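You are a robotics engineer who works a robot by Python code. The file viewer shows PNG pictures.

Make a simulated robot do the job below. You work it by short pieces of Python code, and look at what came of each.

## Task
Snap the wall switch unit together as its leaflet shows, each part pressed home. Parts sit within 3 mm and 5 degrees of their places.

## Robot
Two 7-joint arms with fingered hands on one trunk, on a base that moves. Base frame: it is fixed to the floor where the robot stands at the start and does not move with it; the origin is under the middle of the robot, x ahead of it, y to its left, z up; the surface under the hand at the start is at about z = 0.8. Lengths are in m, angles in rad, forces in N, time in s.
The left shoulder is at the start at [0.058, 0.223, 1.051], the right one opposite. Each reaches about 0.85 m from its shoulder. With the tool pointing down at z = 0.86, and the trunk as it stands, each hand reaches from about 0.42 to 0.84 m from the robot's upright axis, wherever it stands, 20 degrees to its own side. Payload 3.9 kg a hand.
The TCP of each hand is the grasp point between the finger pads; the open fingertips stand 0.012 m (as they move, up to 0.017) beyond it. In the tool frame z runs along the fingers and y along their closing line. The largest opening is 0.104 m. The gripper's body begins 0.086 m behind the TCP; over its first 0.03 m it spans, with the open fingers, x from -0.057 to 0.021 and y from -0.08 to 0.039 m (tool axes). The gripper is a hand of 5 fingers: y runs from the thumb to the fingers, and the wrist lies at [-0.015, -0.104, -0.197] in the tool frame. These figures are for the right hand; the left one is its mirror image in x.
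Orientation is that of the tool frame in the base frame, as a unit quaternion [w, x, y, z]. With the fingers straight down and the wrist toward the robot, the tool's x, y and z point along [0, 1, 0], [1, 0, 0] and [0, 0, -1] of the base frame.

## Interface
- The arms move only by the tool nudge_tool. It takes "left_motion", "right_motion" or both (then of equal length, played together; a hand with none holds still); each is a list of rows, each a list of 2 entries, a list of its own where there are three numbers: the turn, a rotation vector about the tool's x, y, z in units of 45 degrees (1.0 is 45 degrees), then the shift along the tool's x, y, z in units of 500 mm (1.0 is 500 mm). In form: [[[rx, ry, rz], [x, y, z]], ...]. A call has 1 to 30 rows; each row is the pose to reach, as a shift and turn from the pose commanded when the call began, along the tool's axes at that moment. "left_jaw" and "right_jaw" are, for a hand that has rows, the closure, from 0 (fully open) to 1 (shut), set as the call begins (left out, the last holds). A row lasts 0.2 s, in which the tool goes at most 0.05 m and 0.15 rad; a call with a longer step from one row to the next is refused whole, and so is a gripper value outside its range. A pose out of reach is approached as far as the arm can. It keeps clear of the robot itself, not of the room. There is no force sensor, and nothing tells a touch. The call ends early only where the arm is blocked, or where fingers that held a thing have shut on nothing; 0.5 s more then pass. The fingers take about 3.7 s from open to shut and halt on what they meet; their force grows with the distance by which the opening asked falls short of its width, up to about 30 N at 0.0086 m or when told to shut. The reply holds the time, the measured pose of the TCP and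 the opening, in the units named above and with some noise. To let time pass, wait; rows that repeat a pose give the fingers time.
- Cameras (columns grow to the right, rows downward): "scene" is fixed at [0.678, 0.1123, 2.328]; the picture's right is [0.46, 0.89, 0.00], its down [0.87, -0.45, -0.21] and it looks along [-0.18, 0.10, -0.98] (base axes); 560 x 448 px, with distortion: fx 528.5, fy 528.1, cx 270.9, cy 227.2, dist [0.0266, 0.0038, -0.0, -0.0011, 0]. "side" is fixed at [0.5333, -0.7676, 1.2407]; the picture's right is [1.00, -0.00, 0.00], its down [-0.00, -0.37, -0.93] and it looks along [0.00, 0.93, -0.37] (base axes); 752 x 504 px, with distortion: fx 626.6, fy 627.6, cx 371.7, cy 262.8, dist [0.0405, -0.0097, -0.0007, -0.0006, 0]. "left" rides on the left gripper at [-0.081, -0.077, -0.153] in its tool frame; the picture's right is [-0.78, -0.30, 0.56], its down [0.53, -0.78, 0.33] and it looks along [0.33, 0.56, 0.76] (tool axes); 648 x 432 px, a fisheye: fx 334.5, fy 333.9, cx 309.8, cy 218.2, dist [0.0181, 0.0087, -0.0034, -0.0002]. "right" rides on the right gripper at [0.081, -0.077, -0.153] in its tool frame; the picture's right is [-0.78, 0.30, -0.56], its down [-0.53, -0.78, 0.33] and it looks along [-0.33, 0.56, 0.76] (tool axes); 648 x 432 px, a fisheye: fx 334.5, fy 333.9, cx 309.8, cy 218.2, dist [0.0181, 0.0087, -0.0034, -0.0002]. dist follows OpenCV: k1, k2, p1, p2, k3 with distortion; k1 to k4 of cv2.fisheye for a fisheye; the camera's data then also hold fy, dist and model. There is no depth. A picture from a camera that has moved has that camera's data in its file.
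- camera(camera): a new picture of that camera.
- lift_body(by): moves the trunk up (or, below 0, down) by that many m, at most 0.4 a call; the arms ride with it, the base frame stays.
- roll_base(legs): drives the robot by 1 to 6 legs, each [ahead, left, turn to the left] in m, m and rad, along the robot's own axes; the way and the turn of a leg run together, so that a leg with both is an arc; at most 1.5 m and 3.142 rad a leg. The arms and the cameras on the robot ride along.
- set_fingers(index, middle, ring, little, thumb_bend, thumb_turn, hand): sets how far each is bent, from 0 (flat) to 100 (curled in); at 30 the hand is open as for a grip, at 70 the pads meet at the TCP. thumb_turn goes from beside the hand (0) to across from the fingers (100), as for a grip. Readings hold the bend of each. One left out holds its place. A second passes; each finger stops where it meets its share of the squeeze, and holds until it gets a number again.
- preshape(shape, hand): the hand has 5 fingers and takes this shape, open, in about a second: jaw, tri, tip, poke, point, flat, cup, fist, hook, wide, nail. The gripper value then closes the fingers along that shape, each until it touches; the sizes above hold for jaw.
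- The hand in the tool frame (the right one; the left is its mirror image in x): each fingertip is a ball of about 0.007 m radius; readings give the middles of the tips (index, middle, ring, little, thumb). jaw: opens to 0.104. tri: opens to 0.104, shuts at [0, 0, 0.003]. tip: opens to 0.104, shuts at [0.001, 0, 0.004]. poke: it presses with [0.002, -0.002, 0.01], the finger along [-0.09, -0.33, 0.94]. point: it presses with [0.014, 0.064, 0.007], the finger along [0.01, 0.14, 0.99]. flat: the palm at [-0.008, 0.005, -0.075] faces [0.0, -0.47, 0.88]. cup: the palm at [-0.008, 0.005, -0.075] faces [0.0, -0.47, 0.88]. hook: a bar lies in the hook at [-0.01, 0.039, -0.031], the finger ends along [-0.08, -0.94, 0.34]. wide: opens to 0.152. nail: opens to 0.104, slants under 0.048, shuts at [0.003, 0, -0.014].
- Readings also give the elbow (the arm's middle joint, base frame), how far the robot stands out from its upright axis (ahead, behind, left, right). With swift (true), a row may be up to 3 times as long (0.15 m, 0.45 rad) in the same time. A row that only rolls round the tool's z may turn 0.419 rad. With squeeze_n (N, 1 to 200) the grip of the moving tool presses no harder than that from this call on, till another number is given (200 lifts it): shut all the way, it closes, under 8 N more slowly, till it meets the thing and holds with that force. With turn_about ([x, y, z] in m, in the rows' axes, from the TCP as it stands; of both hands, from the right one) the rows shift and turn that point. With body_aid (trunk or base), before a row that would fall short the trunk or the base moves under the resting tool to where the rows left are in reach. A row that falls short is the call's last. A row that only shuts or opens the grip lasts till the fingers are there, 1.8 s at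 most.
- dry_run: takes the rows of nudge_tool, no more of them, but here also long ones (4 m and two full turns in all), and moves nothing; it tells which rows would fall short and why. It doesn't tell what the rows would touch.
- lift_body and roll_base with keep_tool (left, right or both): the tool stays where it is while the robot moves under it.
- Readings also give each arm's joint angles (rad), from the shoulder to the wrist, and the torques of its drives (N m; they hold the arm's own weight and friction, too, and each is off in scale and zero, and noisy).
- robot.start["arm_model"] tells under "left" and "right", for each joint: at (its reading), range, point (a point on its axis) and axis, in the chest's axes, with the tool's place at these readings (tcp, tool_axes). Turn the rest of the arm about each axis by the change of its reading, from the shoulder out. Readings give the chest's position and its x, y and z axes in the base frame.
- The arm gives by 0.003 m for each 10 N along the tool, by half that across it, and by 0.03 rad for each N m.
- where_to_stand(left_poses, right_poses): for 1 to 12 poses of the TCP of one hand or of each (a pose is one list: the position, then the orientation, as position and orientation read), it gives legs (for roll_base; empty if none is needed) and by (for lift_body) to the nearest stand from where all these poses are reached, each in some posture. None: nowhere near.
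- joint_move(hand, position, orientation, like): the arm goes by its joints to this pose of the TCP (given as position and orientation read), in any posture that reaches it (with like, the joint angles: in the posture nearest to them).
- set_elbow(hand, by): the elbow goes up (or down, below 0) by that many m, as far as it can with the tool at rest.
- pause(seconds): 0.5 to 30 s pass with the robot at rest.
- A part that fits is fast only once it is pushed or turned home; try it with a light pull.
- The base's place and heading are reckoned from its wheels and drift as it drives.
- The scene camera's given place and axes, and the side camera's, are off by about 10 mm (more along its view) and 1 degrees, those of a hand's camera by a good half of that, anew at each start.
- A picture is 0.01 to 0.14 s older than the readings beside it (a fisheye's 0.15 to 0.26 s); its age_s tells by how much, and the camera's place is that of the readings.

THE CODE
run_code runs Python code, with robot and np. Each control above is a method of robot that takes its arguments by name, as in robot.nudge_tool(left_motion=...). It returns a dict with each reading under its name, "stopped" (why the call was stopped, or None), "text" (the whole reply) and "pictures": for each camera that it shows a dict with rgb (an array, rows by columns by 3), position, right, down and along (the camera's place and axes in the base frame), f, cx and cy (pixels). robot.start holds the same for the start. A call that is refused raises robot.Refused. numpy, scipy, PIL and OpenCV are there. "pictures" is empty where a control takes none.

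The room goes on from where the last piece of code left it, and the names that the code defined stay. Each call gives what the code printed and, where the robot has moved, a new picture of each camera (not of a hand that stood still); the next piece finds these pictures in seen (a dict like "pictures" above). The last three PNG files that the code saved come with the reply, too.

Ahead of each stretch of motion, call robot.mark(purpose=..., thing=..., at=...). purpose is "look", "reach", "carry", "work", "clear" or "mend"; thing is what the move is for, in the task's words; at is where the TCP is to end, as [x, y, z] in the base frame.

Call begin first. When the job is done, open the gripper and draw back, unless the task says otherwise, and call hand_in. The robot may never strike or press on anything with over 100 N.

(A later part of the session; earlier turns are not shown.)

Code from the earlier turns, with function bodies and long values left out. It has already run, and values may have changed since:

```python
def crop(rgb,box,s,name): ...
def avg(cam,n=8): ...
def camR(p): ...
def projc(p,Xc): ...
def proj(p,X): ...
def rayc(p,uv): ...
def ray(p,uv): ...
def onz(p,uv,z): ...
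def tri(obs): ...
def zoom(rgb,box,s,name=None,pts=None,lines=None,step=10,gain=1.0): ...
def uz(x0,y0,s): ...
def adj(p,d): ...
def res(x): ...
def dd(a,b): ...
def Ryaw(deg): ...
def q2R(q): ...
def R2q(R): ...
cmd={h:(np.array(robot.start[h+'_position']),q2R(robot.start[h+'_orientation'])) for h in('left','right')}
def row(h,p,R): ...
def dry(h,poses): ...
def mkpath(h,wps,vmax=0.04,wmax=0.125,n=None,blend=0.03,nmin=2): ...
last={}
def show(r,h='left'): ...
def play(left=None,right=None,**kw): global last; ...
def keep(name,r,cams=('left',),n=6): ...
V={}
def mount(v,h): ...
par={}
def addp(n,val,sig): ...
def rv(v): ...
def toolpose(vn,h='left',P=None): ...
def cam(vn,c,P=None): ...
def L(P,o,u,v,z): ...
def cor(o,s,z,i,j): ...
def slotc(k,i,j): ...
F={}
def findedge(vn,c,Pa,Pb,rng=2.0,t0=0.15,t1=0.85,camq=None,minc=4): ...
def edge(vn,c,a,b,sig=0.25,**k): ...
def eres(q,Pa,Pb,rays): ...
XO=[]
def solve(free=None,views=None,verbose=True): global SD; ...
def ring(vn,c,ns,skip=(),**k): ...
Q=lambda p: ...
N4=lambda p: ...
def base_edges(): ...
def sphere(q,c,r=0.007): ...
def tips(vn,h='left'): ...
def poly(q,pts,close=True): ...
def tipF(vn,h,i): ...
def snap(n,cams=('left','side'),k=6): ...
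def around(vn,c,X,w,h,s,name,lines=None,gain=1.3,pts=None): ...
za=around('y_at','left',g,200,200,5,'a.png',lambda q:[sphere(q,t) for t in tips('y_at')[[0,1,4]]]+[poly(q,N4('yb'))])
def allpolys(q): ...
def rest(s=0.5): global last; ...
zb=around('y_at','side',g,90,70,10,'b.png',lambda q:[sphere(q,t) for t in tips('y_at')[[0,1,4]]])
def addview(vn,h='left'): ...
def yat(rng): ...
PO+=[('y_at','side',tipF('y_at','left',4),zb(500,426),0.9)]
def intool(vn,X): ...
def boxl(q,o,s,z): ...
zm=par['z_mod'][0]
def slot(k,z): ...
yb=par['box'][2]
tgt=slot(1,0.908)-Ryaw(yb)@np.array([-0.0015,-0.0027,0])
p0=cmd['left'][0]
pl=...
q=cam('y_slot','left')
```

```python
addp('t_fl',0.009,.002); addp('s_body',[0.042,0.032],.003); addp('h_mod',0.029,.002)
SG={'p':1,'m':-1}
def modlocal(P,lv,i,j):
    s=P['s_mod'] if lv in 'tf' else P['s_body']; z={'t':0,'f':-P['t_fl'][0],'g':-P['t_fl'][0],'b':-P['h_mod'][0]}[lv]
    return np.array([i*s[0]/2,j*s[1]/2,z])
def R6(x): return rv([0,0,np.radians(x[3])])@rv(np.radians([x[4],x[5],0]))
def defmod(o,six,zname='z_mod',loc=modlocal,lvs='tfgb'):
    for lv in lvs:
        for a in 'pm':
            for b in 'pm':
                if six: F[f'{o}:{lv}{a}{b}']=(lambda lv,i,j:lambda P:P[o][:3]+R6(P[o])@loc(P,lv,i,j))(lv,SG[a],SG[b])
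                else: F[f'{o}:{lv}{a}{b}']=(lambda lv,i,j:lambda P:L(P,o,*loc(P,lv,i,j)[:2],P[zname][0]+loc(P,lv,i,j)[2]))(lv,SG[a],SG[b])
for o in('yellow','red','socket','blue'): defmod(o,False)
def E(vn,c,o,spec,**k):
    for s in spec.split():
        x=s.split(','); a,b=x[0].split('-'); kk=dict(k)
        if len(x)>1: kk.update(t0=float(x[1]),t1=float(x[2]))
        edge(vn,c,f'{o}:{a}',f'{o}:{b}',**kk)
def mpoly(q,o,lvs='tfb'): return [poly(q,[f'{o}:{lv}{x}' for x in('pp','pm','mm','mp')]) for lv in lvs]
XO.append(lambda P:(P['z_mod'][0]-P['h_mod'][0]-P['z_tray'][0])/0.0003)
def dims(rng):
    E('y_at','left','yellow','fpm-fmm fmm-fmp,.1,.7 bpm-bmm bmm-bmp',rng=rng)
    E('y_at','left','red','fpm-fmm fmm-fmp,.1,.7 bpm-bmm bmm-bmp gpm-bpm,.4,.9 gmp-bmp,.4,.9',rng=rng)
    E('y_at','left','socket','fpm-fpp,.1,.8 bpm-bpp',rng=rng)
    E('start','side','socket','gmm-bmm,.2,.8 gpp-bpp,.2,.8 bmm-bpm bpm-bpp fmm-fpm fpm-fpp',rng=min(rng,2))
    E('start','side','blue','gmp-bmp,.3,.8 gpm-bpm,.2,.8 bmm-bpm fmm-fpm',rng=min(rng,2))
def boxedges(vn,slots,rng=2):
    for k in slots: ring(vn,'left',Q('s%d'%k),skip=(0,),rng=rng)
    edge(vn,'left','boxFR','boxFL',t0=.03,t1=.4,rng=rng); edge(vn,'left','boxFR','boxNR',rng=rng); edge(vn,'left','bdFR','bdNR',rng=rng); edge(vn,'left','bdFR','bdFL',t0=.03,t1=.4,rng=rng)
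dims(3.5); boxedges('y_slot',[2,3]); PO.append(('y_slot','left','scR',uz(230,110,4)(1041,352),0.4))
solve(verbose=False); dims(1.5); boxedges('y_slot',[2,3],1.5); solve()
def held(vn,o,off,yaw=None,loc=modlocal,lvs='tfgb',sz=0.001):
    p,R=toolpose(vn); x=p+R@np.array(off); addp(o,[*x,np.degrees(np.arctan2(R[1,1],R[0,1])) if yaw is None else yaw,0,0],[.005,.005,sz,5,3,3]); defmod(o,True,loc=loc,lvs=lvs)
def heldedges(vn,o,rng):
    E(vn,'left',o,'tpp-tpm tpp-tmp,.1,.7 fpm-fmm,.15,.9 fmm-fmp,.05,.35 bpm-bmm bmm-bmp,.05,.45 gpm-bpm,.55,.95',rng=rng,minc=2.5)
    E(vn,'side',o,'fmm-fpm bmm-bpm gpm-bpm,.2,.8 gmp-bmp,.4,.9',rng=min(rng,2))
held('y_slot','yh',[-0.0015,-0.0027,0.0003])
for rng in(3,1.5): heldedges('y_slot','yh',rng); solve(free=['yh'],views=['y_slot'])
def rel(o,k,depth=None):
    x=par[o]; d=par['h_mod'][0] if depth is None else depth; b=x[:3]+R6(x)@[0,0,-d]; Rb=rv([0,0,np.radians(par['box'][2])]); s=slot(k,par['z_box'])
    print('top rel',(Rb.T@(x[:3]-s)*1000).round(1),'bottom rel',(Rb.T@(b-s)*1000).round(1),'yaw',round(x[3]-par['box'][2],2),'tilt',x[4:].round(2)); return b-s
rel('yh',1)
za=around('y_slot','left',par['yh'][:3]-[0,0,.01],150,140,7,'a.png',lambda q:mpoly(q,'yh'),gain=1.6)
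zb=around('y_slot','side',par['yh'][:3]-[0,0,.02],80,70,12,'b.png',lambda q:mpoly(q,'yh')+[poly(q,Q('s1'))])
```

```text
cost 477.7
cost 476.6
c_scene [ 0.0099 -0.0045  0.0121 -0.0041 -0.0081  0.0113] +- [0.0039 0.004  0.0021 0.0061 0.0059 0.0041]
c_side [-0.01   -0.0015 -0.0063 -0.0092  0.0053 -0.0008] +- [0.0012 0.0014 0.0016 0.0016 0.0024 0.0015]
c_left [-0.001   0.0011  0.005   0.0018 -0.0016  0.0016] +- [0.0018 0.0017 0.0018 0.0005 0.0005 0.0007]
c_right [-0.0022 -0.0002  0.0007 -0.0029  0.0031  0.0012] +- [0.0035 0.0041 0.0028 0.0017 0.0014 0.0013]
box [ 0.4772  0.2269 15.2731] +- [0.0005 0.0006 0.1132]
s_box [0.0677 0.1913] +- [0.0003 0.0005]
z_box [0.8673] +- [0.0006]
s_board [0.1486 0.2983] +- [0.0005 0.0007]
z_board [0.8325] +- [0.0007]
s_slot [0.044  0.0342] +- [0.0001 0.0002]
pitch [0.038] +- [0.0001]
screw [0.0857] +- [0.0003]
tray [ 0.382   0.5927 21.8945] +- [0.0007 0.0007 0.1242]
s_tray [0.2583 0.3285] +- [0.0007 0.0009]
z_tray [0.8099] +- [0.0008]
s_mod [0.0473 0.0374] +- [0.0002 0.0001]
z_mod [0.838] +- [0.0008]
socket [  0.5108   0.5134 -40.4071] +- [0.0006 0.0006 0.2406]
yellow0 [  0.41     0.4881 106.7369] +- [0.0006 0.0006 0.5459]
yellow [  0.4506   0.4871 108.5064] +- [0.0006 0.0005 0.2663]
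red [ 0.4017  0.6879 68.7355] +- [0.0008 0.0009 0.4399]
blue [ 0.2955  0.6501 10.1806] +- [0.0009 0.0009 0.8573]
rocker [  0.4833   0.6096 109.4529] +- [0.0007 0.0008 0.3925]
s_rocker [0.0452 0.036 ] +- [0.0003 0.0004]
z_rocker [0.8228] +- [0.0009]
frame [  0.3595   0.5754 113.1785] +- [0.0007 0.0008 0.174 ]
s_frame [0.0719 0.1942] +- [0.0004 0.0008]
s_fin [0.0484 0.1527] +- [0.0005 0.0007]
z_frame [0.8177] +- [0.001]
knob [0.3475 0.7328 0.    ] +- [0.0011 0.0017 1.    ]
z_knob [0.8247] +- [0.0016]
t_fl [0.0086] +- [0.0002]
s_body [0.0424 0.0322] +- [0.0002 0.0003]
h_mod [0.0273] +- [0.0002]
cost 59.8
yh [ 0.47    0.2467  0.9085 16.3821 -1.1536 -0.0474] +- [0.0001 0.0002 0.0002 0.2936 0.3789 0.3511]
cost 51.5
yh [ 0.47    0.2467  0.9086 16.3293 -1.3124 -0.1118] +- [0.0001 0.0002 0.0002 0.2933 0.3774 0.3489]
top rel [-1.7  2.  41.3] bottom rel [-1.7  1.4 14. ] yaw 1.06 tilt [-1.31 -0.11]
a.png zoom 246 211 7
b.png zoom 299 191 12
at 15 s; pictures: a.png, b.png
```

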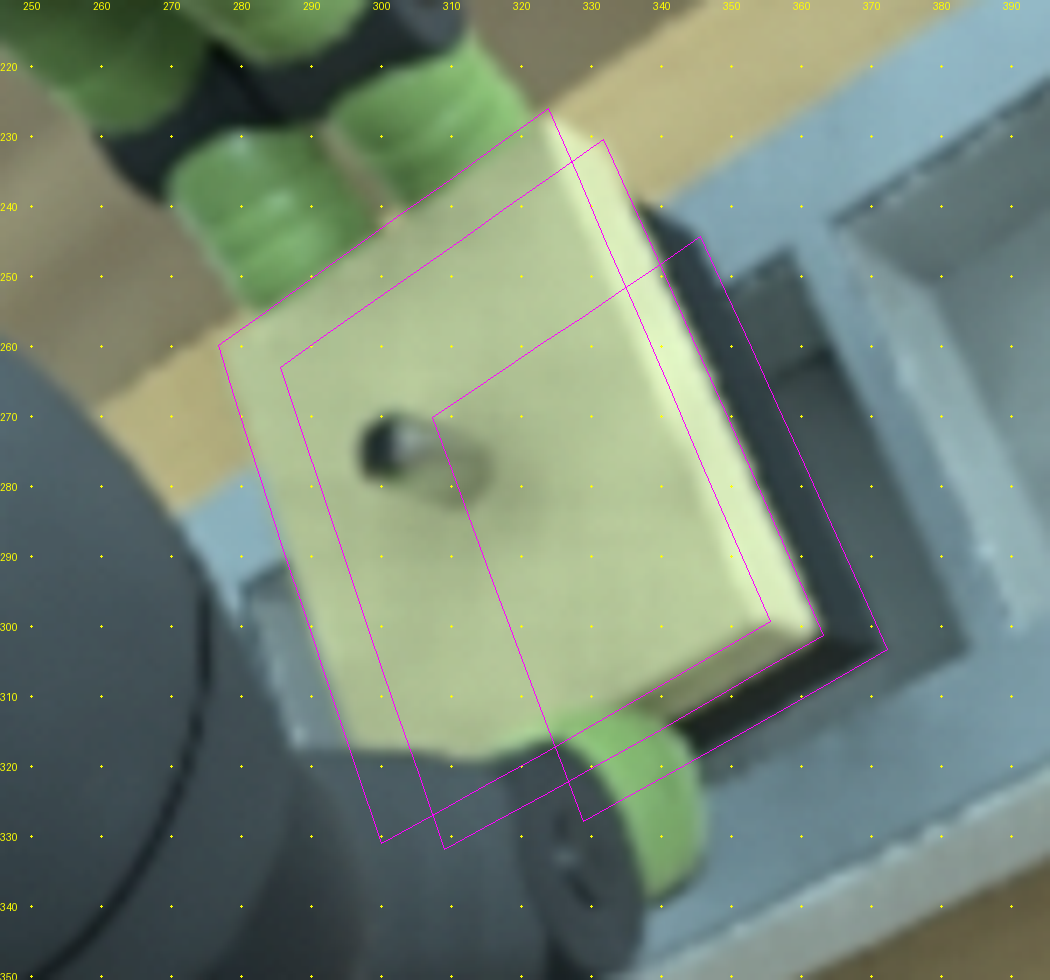

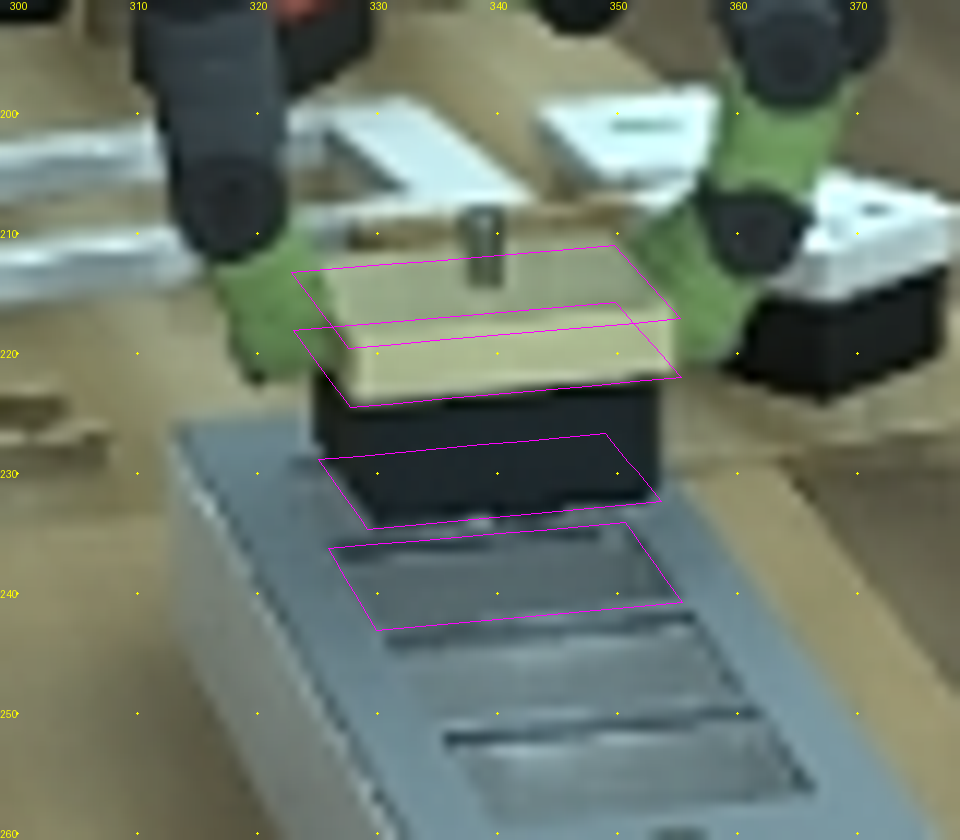

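```python
Rb=lambda:rv([0,0,np.radians(par['box'][2])])
def step(d,dyaw=0,vmax=0.008,frame='box',dR=None,**kw):
    p,R=cmd['left']; d=np.array(d)/1000.; d=Rb()@d if frame=='box' else d
    R2=rv([0,0,np.radians(dyaw)])@R
    if dR is not None: R2=rv(Rb()@np.radians([dR[0],dR[1],0]))@R2
    return play(mkpath('left',[(p+d,R2)],vmax=vmax),**kw)
def measure(vn,o,prev,pvn,k,slots=(2,3),pic=True,edges=None,extra=None):
    snap(vn)
    for rng in(3.5,1.5):
        boxedges(vn,slots,rng)
        if extra: extra(vn,rng)
        solve(free=['v_'+vn+'left'],views=[vn],verbose=False)
    p,R=toolpose(vn); print('tool',p,'err box frame',(Rb().T@(p-cmd['left'][0])*1000).round(1))
    off=intool(pvn,par[prev][:3]) if isinstance(prev,str) else prev
    held(vn,o,off)
    for rng in(3,1.5,1.5): (edges or heldedges)(vn,o,rng); solve(free=[o],views=[vn],verbose=False)
    print('in tool',(intool(vn,par[o][:3])*1000).round(1)); rel(o,k)
    if pic:
        around(vn,'left',par[o][:3]-[0,0,.01],200,160,5,'a.png',lambda q:mpoly(q,o)+[poly(q,Q('box'))],gain=1.6)
        around(vn,'side',par[o][:3]-[0,0,.02],80,60,10,'b.png')
step([1.5,-0.3,-11],-0.9); rest()
measure('y_rim','yh2','yh','y_slot',1)
```

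```text
t 15.9 stopped None pos [0.4737 0.2476 0.8996] err mm [-2.1  0.1  2.6] rot err deg [-0.18  0.14  0.19] w 0.0399
 tips [[-0.0095, 0.0262, 0.004], [0.0079, 0.0249, 0.0038], [0.0248, -0.005, -0.0648], [0.0372, -0.0056, -0.0714], [-0.0013, -0.0311, 0.0036]] bend [55.0, 56.0, 100.0, 100.0, 55.0, 100.0]
 q [2.244, 1.049, -1.991, 2.234, 1.127, -1.347, 1.484] tau [10.92, -3.36, 6.79, -2.13, -0.84, 0.34, -0.07] elbow [0.2211, 0.4952, 1.1318] base [0.0003, 0.0012, 0.002] chest [0.0192, 0.0001, 1.0571]
t 16.4 stopped None pos [0.4737 0.2475 0.8997] err mm [-2.1  0.   2.7] rot err deg [-0.18  0.14  0.19] w 0.0399
 tips [[-0.0095, 0.0262, 0.004], [0.0079, 0.0249, 0.0038], [0.0248, -0.005, -0.0648], [0.0372, -0.0056, -0.0714], [-0.0013, -0.0311, 0.0036]] bend [55.0, 56.0, 100.0, 100.0, 55.0, 100.0]
 q [2.244, 1.049, -1.991, 2.234, 1.127, -1.347, 1.484] tau [11.32, -3.26, 6.96, -2.32, -0.78, 0.25, -0.02] elbow [0.2211, 0.4952, 1.1318] base [0.0003, 0.0012, 0.002] chest [0.0192, -0.0, 1.0571]
y_rim settled [0.4756 0.2477 0.8992] err [-0.3  0.2  2.2] [-0.09 -0.07  0.17]
cost 130.9
cost 25.6
tool [0.4738 0.2477 0.8982] err box frame [-1.9  0.7  1.2]
cost 48.3
cost 53.8
cost 53.7
in tool [-1.2 -3.1 -0.7]
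top rel [-1.   0.9 31.6] bottom rel [-1.6  0.2  4.3] yaw -0.27 tilt [-1.49  1.39]
a.png zoom 221 201 5
b.png zoom 299 202 10
at 16 s; pictures: scene, left, side, a.png, b.png
```

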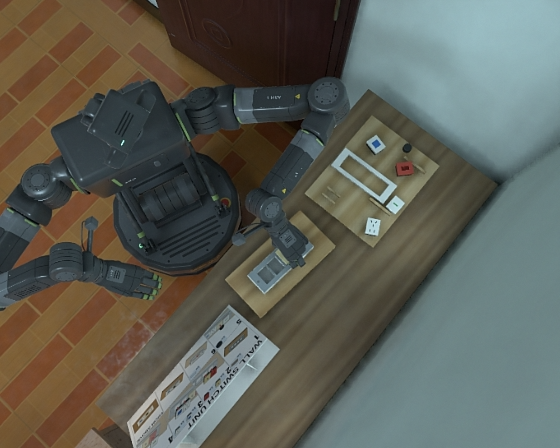

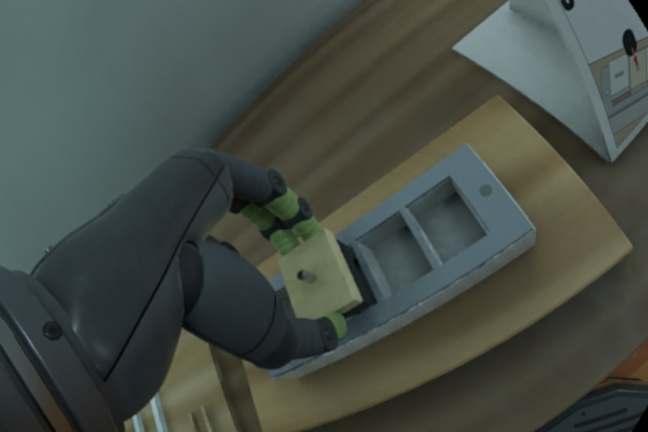

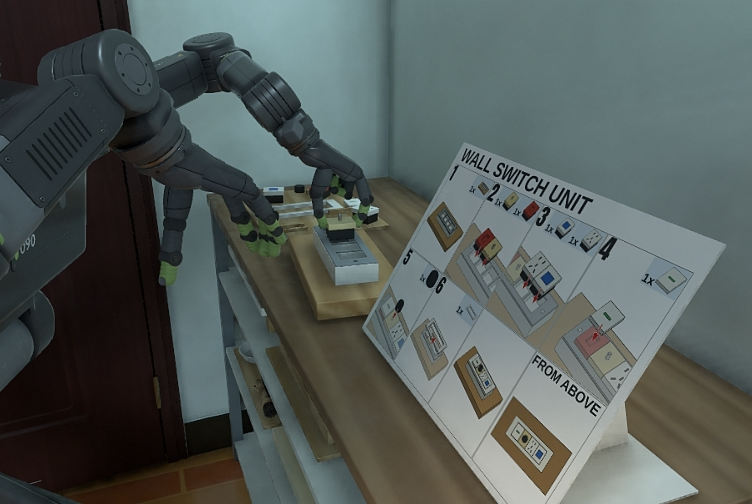

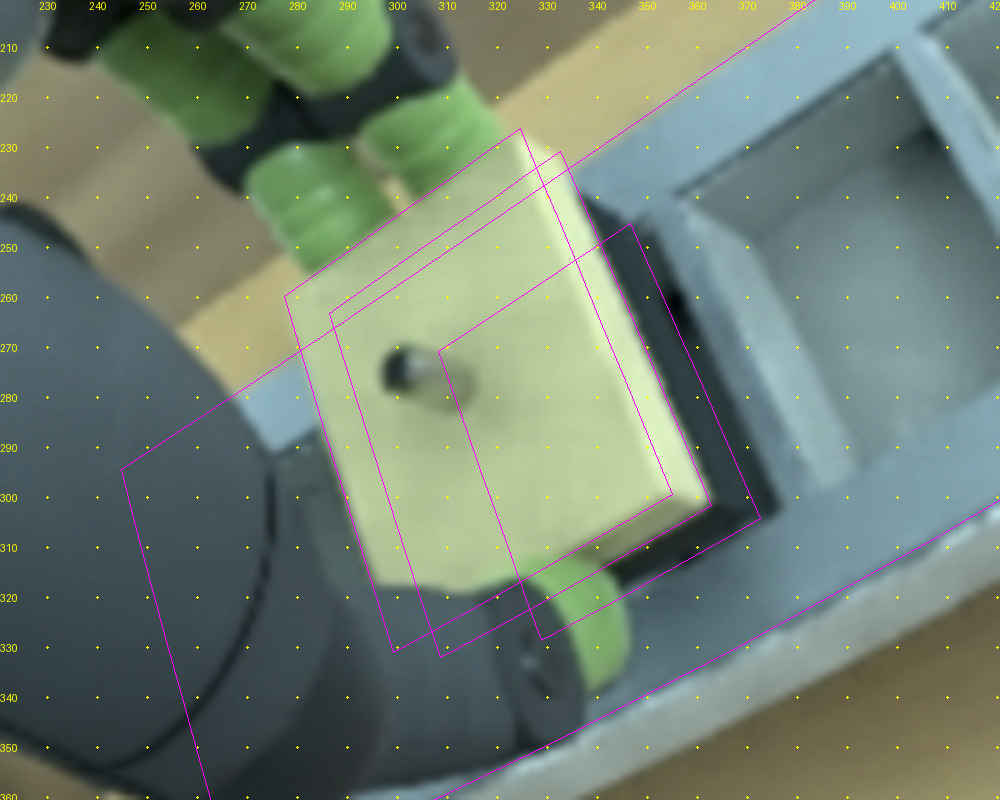

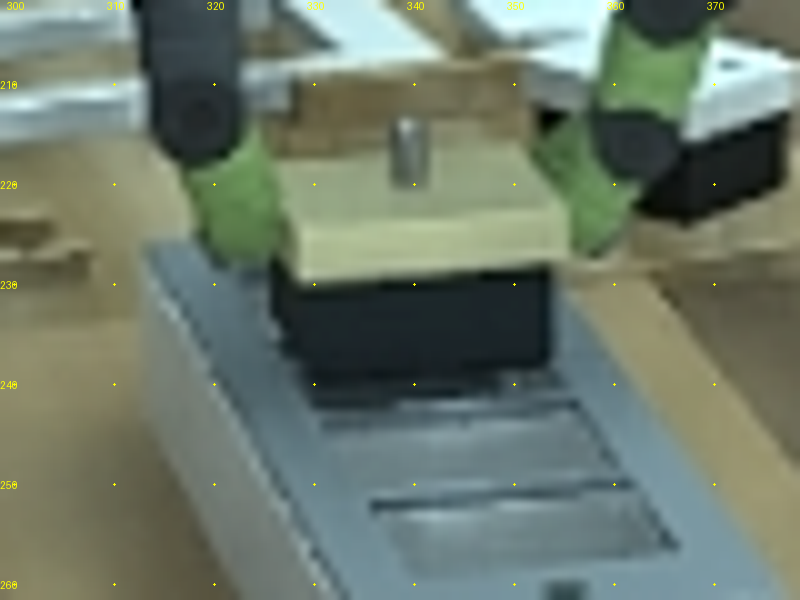

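```python
def steps(ds,dyaw=0,**kw):
    p,R=cmd['left']; R2=rv([0,0,np.radians(dyaw)])@R
    return play([(p+Rb()@np.array(d)/1000.,R2) for d in ds],**kw)
steps([[1.4,-0.4,-1.5],[1.4,-0.4,-3.5],[1.4,-0.4,-6],[1.4,-0.4,-9],[1.4,-0.4,-11],[1.4,-0.4,-12]],0.2); rest()
measure('y_in','yh3','yh2','y_rim',1)
```

```text
t 17.9 stopped None pos [0.476  0.2483 0.8869] err mm [-1.3  0.8  1.9] rot err deg [ 0.    0.   -0.18] w 0.0399
 tips [[-0.0094, 0.0249, 0.0039], [0.0079, 0.0249, 0.0038], [0.025, -0.0036, -0.0649], [0.0372, -0.0056, -0.0714], [-0.0001, -0.0303, 0.0032]] bend [56.0, 56.0, 100.0, 100.0, 55.0, 100.0]
 q [2.213, 1.045, -2.002, 2.229, 1.093, -1.335, 1.506] tau [11.06, -3.54, 6.58, -2.78, -1.06, 0.05, -0.03] elbow [0.2233, 0.4969, 1.1235] base [0.0003, 0.0012, 0.002] chest [0.019, -0.0003, 1.0571]
t 18.4 stopped None pos [0.4759 0.2483 0.8869] err mm [-1.4  0.8  1.9] rot err deg [-0.02  0.16 -0.18] w 0.0399
 tips [[-0.0094, 0.0249, 0.0039], [0.0079, 0.0249, 0.0038], [0.025, -0.0036, -0.0649], [0.0372, -0.0056, -0.0714], [-0.0001, -0.0303, 0.0032]] bend [56.0, 56.0, 100.0, 100.0, 55.0, 100.0]
 q [2.213, 1.044, -2.002, 2.229, 1.093, -1.335, 1.506] tau [11.47, -3.26, 6.73, -2.7, -1.03, 0.0, -0.05] elbow [0.2233, 0.4969, 1.1235] base [0.0003, 0.0012, 0.002] chest [0.019, -0.0003, 1.0571]
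y_in settled [0.4766 0.2477 0.8861] err [-0.7  0.2  1.1] [ 0.02  0.01 -0.19]
cost 42.9
cost 20.2
tool [0.4757 0.2481 0.8862] err box frame [-1.3  1.   1.2]
cost 164.8
cost 143.9
cost 117.8
in tool [-1.6 -3.7 -2. ]
top rel [ 0.4  0.3 20.9] bottom rel [ 1.5  1.  -6.4] yaw -0.89 tilt [ 1.32 -2.29]
a.png zoom 221 201 5
b.png zoom 300 207 10
at 18 s; pictures: scene, left, side, a.png, b.png
```

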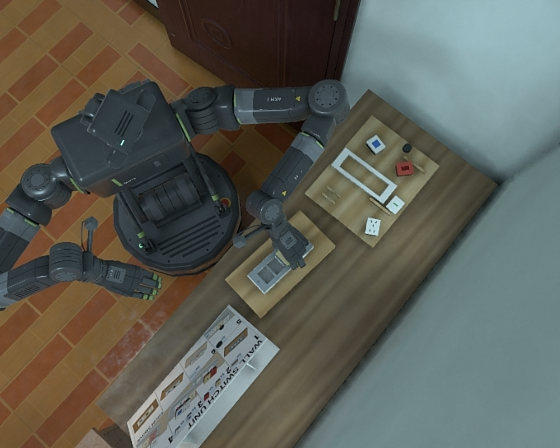

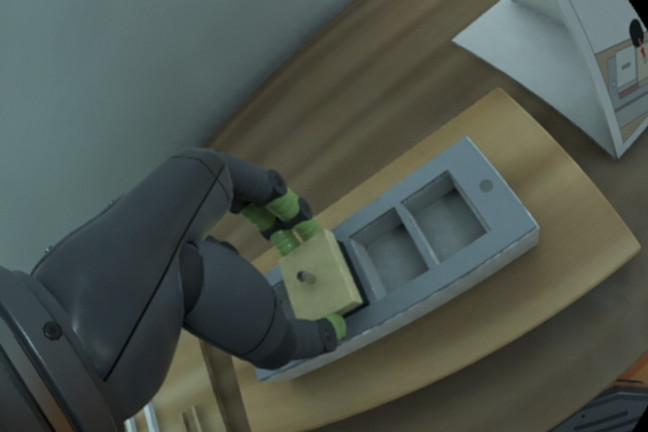

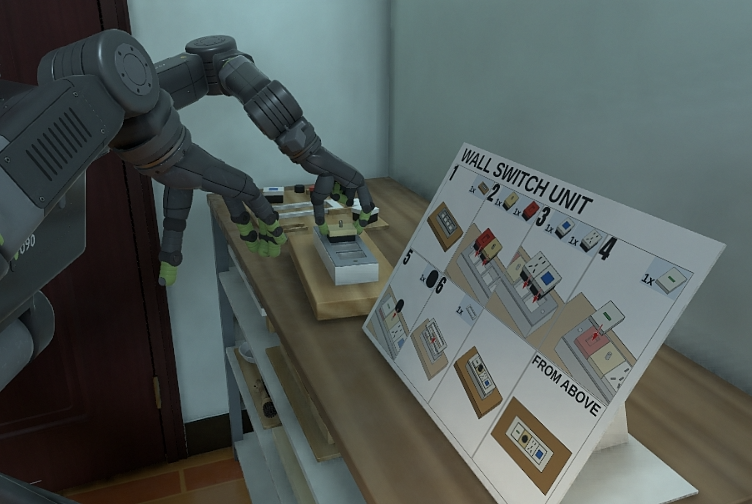

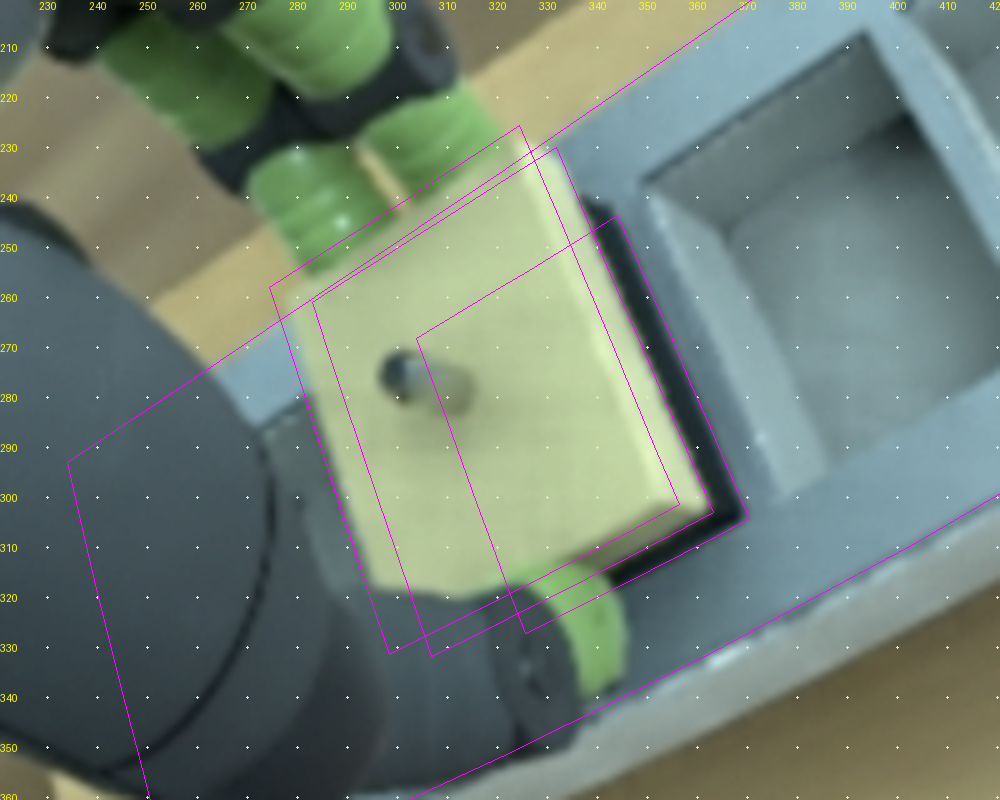

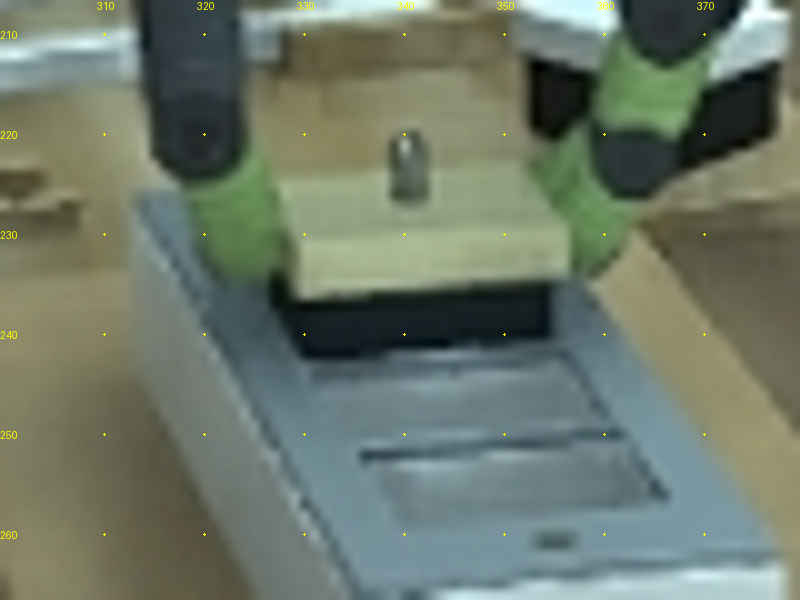

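```python
def flangeedges(vn,o,rng):
    E(vn,'left',o,'tpp-tpm tpp-tmp,.1,.7 fpm-fmm,.15,.9 fmm-fmp,.05,.35',rng=rng,minc=2.5)
    E(vn,'side',o,'fmm-fpm',rng=min(rng,2))
robot.mark(purpose='work',thing='yellow dimmer module',at=[0.476,0.248,0.876])
steps([[0,-0.2,-2.5],[0,-0.3,-5.5],[0,-0.3,-8],[0,-0.3,-10]]); rest()
measure('y_in2','yh4','yh2','y_rim',1,edges=flangeedges)
```

```text
t 19.7 stopped None pos [0.4774 0.2475 0.8794] err mm [0.  0.3 4.4] rot err deg [-0.02  0.16 -0.18] w 0.0397
 tips [[-0.0097, 0.0247, 0.0043], [0.009, 0.0249, 0.0042], [0.025, -0.0036, -0.0649], [0.0372, -0.0056, -0.0714], [-0.0001, -0.0303, 0.0032]] bend [56.0, 56.0, 100.0, 100.0, 55.0, 100.0]
 q [2.19, 1.04, -2.005, 2.229, 1.068, -1.328, 1.52] tau [10.14, -2.61, 5.4, -2.04, -0.58, 0.21, -0.06] elbow [0.2227, 0.4985, 1.1277] base [0.0003, 0.0012, 0.002] chest [0.0196, -0.0005, 1.0578]
t 20.2 stopped None pos [0.4774 0.2476 0.8794] err mm [0.  0.4 4.4] rot err deg [-0.18  0.14 -0.18] w 0.0397
 tips [[-0.0097, 0.0247, 0.0043], [0.009, 0.0249, 0.0042], [0.025, -0.0036, -0.0649], [0.0372, -0.0056, -0.0714], [-0.0001, -0.0303, 0.0032]] bend [56.0, 56.0, 100.0, 100.0, 55.0, 100.0]
 q [2.19, 1.042, -2.005, 2.229, 1.068, -1.328, 1.518] tau [9.65, -2.99, 5.5, -2.22, -0.66, 0.21, -0.04] elbow [0.2227, 0.4985, 1.1277] base [0.0003, 0.0012, 0.002] chest [0.0197, -0.0006, 1.0577]
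y_in2 settled [0.4763 0.2471 0.8791] err [-1.  -0.1  4.1] [-0.12 -0.1  -0.2 ]
cost 61.6
cost 21.1
tool [0.4761 0.2475 0.8783] err box frame [-1.2  0.7  3.3]
cost 34.5
cost 27.2
cost 27.4
in tool [-0.7 -3.7 -0.7]
top rel [ 0.6  0.6 11.7] bottom rel [ -0.   -0.4 -15.6] yaw 0.35 tilt [-2.2   1.45]
a.png zoom 221 202 5
b.png zoom 300 212 10
at 20 s; pictures: scene, left, side, a.png, b.png
```

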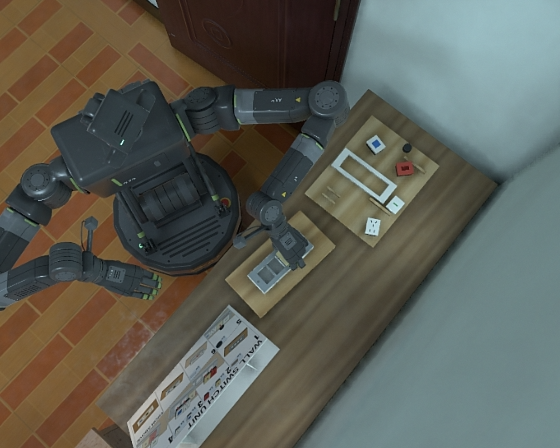

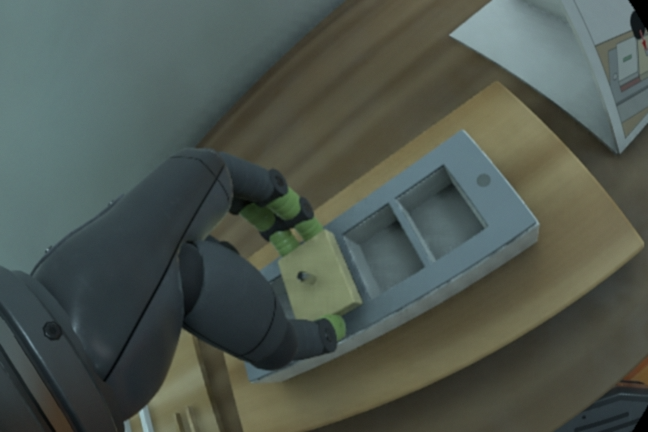

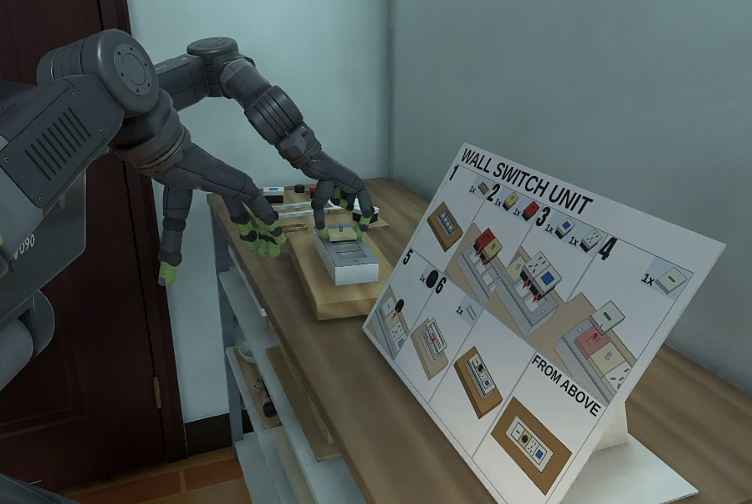

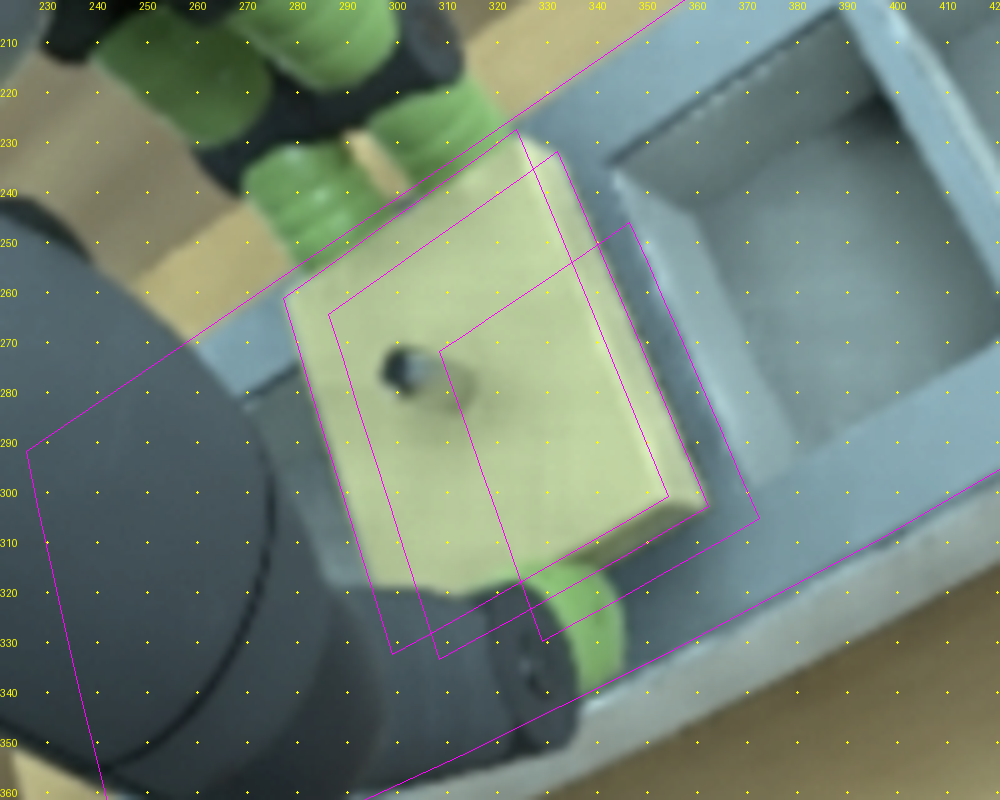

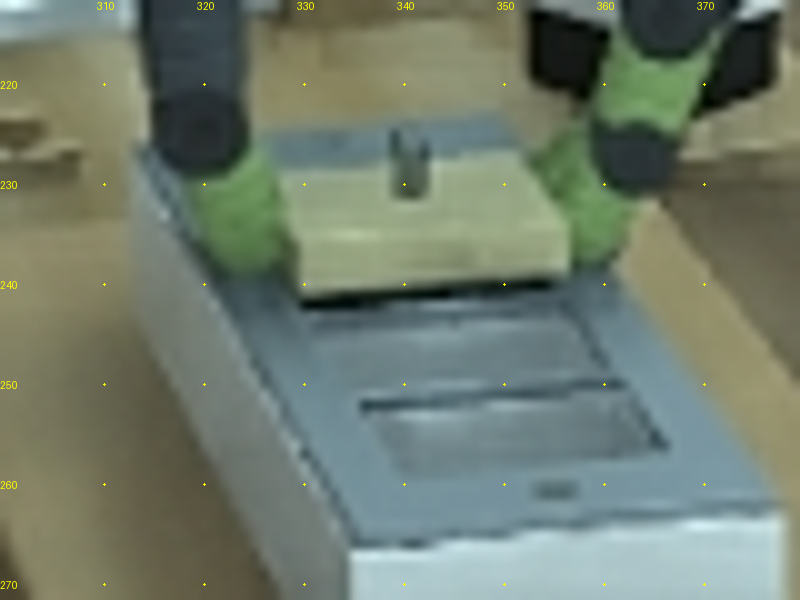

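```python
AM=robot.start['arm_model']['left']
def fk(q,r):
    R=np.eye(3); t=np.zeros(3); pts=[];axs=[]
    for i in range(7):
        p=R@np.array(AM['point'][i])+t; a=R@np.array(AM['axis'][i]); pts.append(p); axs.append(a)
        Ri=rv(a*(q[i]-AM['at'][i])); R=Ri@R; t=Ri@(t-p)+p
    tcp=R@np.array(AM['tcp'])+t; Cx=np.array(r['chest axes']).T; c=np.array(r['chest position'])
    J=np.array([Cx@np.cross(a,tcp-p) for a,p in zip(axs,pts)])
    return c+Cx@tcp,J,[c+Cx@p for p in pts]
def force(r,r0):
    _,J,_=fk(r['left_joint angles'],r); dt=np.array(r['left_joint torques'])-np.array(r0['left_joint torques']); w=1/np.array([.3,.3,.2,.2,.08,.08,.05])
    return -np.linalg.lstsq(J*w[:,None],dt*w,rcond=None)[0]
r0=V['y_in']['read']; print(fk(last['left_joint angles'],last)[0],'F',force(last,r0))
steps([[0,0,-2.5],[0,0,-5],[0,0,-7]],squeeze_n=25,left_jaw=1.0); print('F',force(last,r0)); rest(); print('F',force(last,r0))
measure('y_in3','yh5','yh4','y_in2',1,edges=flangeedges)
```

```text
[0.476  0.2458 0.881 ] F [-0.5828  0.9974  4.344 ]
t 21.3 stopped None pos [0.4764 0.2478 0.8786] err mm [-1.   0.6 10.6] rot err deg [-0.3  -0.2   0.14] w 0.0358
 tips [[-0.0086, 0.0247, 0.0034], [0.0095, 0.0251, 0.0037], [0.025, -0.0036, -0.0649], [0.0372, -0.0056, -0.0714], [-0.0001, -0.0303, 0.0032]] bend [56.0, 57.0, 100.0, 100.0, 55.0, 100.0]
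 q [2.22, 1.037, -2.037, 2.229, 1.073, -1.309, 1.525] tau [4.45, -3.18, 1.32, -1.04, 0.28, 0.25, -0.04] elbow [0.2215, 0.497, 1.1269] base [0.0003, 0.0012, 0.002] chest [0.0178, 0.0, 1.0567]
F [-2.1196  1.9976 17.2052]
t 21.8 stopped None pos [0.4765 0.2479 0.8786] err mm [-0.9  0.7 10.6] rot err deg [-0.32 -0.04 -0.27] w 0.0359
 tips [[-0.0086, 0.0247, 0.0034], [0.0085, 0.0255, 0.0037], [0.025, -0.0036, -0.0649], [0.0372, -0.0056, -0.0714], [-0.0001, -0.0303, 0.0032]] bend [56.0, 57.0, 100.0, 100.0, 55.0, 100.0]
 q [2.22, 1.037, -2.037, 2.229, 1.073, -1.311, 1.527] tau [4.38, -4.04, 1.39, -1.24, 0.38, 0.27, -0.08] elbow [0.2215, 0.497, 1.1269] base [0.0003, 0.0012, 0.002] chest [0.018, 0.0, 1.0566]
F [-2.1203  2.2726 17.3748]
y_in3 settled [0.4763 0.2455 0.8775] err [-1.1 -1.7  9.5] [-0.18 -0.27 -0.07]
cost 128.9
cost 21.5
tool [0.4763 0.2468 0.878 ] err box frame [-1.1 -0.1 10. ]
cost 36.7
cost 27.9
cost 28.5
in tool [-0.4 -4.  -1. ]
top rel [ 0.3  0.1 11.6] bottom rel [ -0.4  -0.8 -15.6] yaw -0.03 tilt [-1.93  1.52]
a.png zoom 221 203 5
b.png zoom 300 213 10
at 22 s; pictures: scene, left, side, a.png, b.png
```

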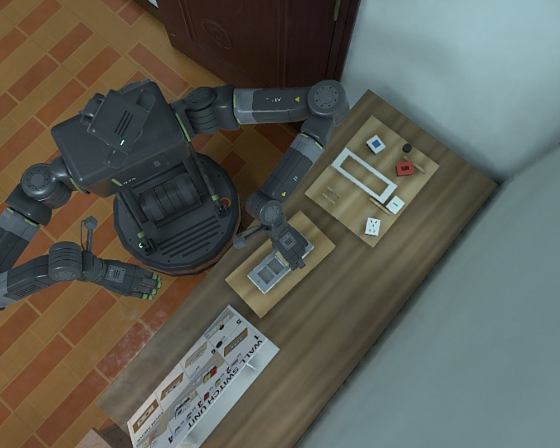

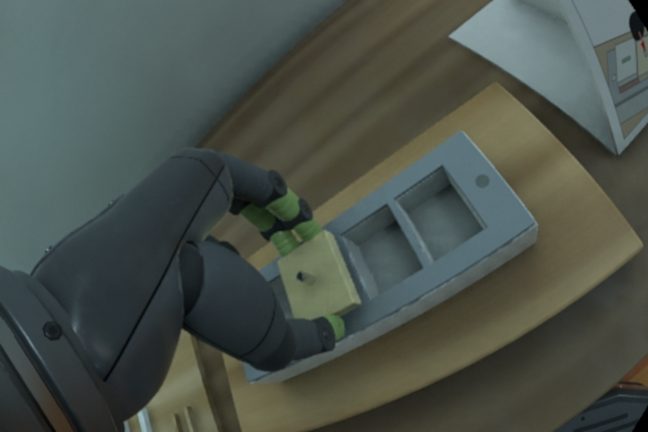

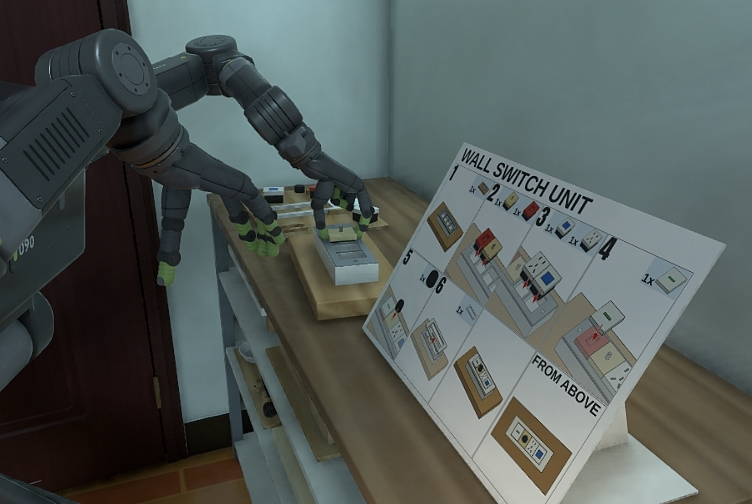

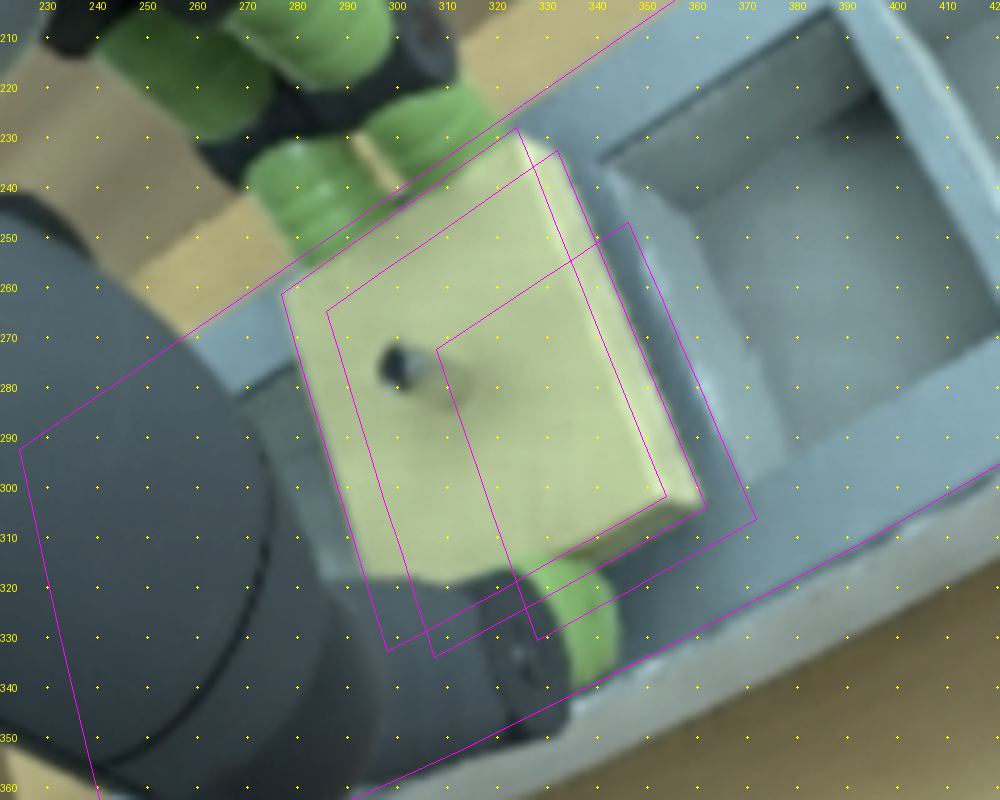

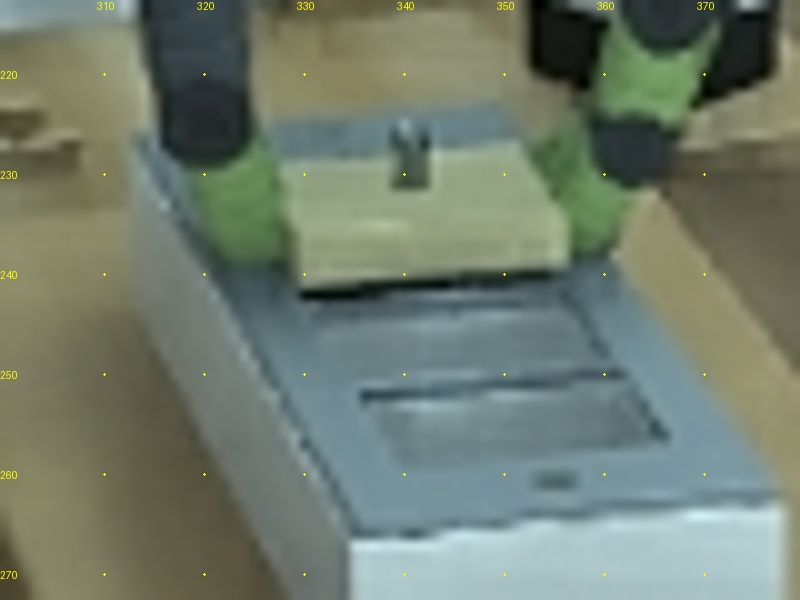

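```python
steps([[0,0,3],[0,0,6],[0,0,8],[0,0,9],[0,0,13],[-1,0,21],[-2,0,27],[-2.5,0,29]],left_jaw=0.43); rest()
measure('y_rel','yh6',intool('y_in3',par['yh5'][:3])+[0,0.002,0.018],'y_in3',1,edges=flangeedges)
```

```text
t 23.7 stopped None pos [0.4727 0.2484 0.8995] err mm [-2.2  1.9  2.5] rot err deg [-0.34  0.12 -0.18] w 0.0599
 tips [[-0.0088, 0.0378, 0.0042], [0.0088, 0.0375, 0.004], [0.0253, -0.0076, -0.056], [0.0375, -0.0078, -0.0611], [0.0003, -0.0387, 0.0033]] bend [47.0, 47.0, 95.0, 96.0, 47.0, 100.0]
 q [2.26, 1.044, -2.0, 2.234, 1.134, -1.351, 1.494] tau [11.57, -3.38, 7.05, -2.19, -0.72, 0.17, 0.03] elbow [0.2202, 0.4964, 1.1301] base [0.0003, 0.0012, 0.002] chest [0.0204, -0.0003, 1.0567]
t 24.2 stopped None pos [0.4726 0.2483 0.8994] err mm [-2.3  1.8  2.4] rot err deg [-0.34  0.12 -0.18] w 0.0599
 tips [[-0.0088, 0.0378, 0.0042], [0.0088, 0.0375, 0.004], [0.0253, -0.0076, -0.056], [0.0375, -0.0078, -0.0611], [0.0003, -0.0387, 0.0033]] bend [47.0, 47.0, 95.0, 96.0, 47.0, 100.0]
 q [2.26, 1.044, -2.0, 2.234, 1.134, -1.351, 1.494] tau [10.81, -3.87, 6.75, -2.32, -0.79, 0.25, -0.03] elbow [0.2202, 0.4964, 1.1301] base [0.0003, 0.0012, 0.002] chest [0.0203, -0.0003, 1.0567]
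y_rel settled [0.4746 0.2469 0.8985] err [-0.3  0.4  1.5] [-0.19 -0.02 -0.2 ]
cost 125.1
cost 21.3
tool [0.4737 0.2478 0.8981] err box frame [-0.9  1.5  1.1]
cost 40.3
cost 47.9
cost 54.9
in tool [-2.7 -2.7 17.4]
top rel [-0.6 -0.6 13.4] bottom rel [ -2.6   1.6 -13.7] yaw 2.88 tilt [4.95 4.05]
a.png zoom 239 204 5
b.png zoom 300 212 10
at 24 s; pictures: scene, left, side, a.png, b.png
```

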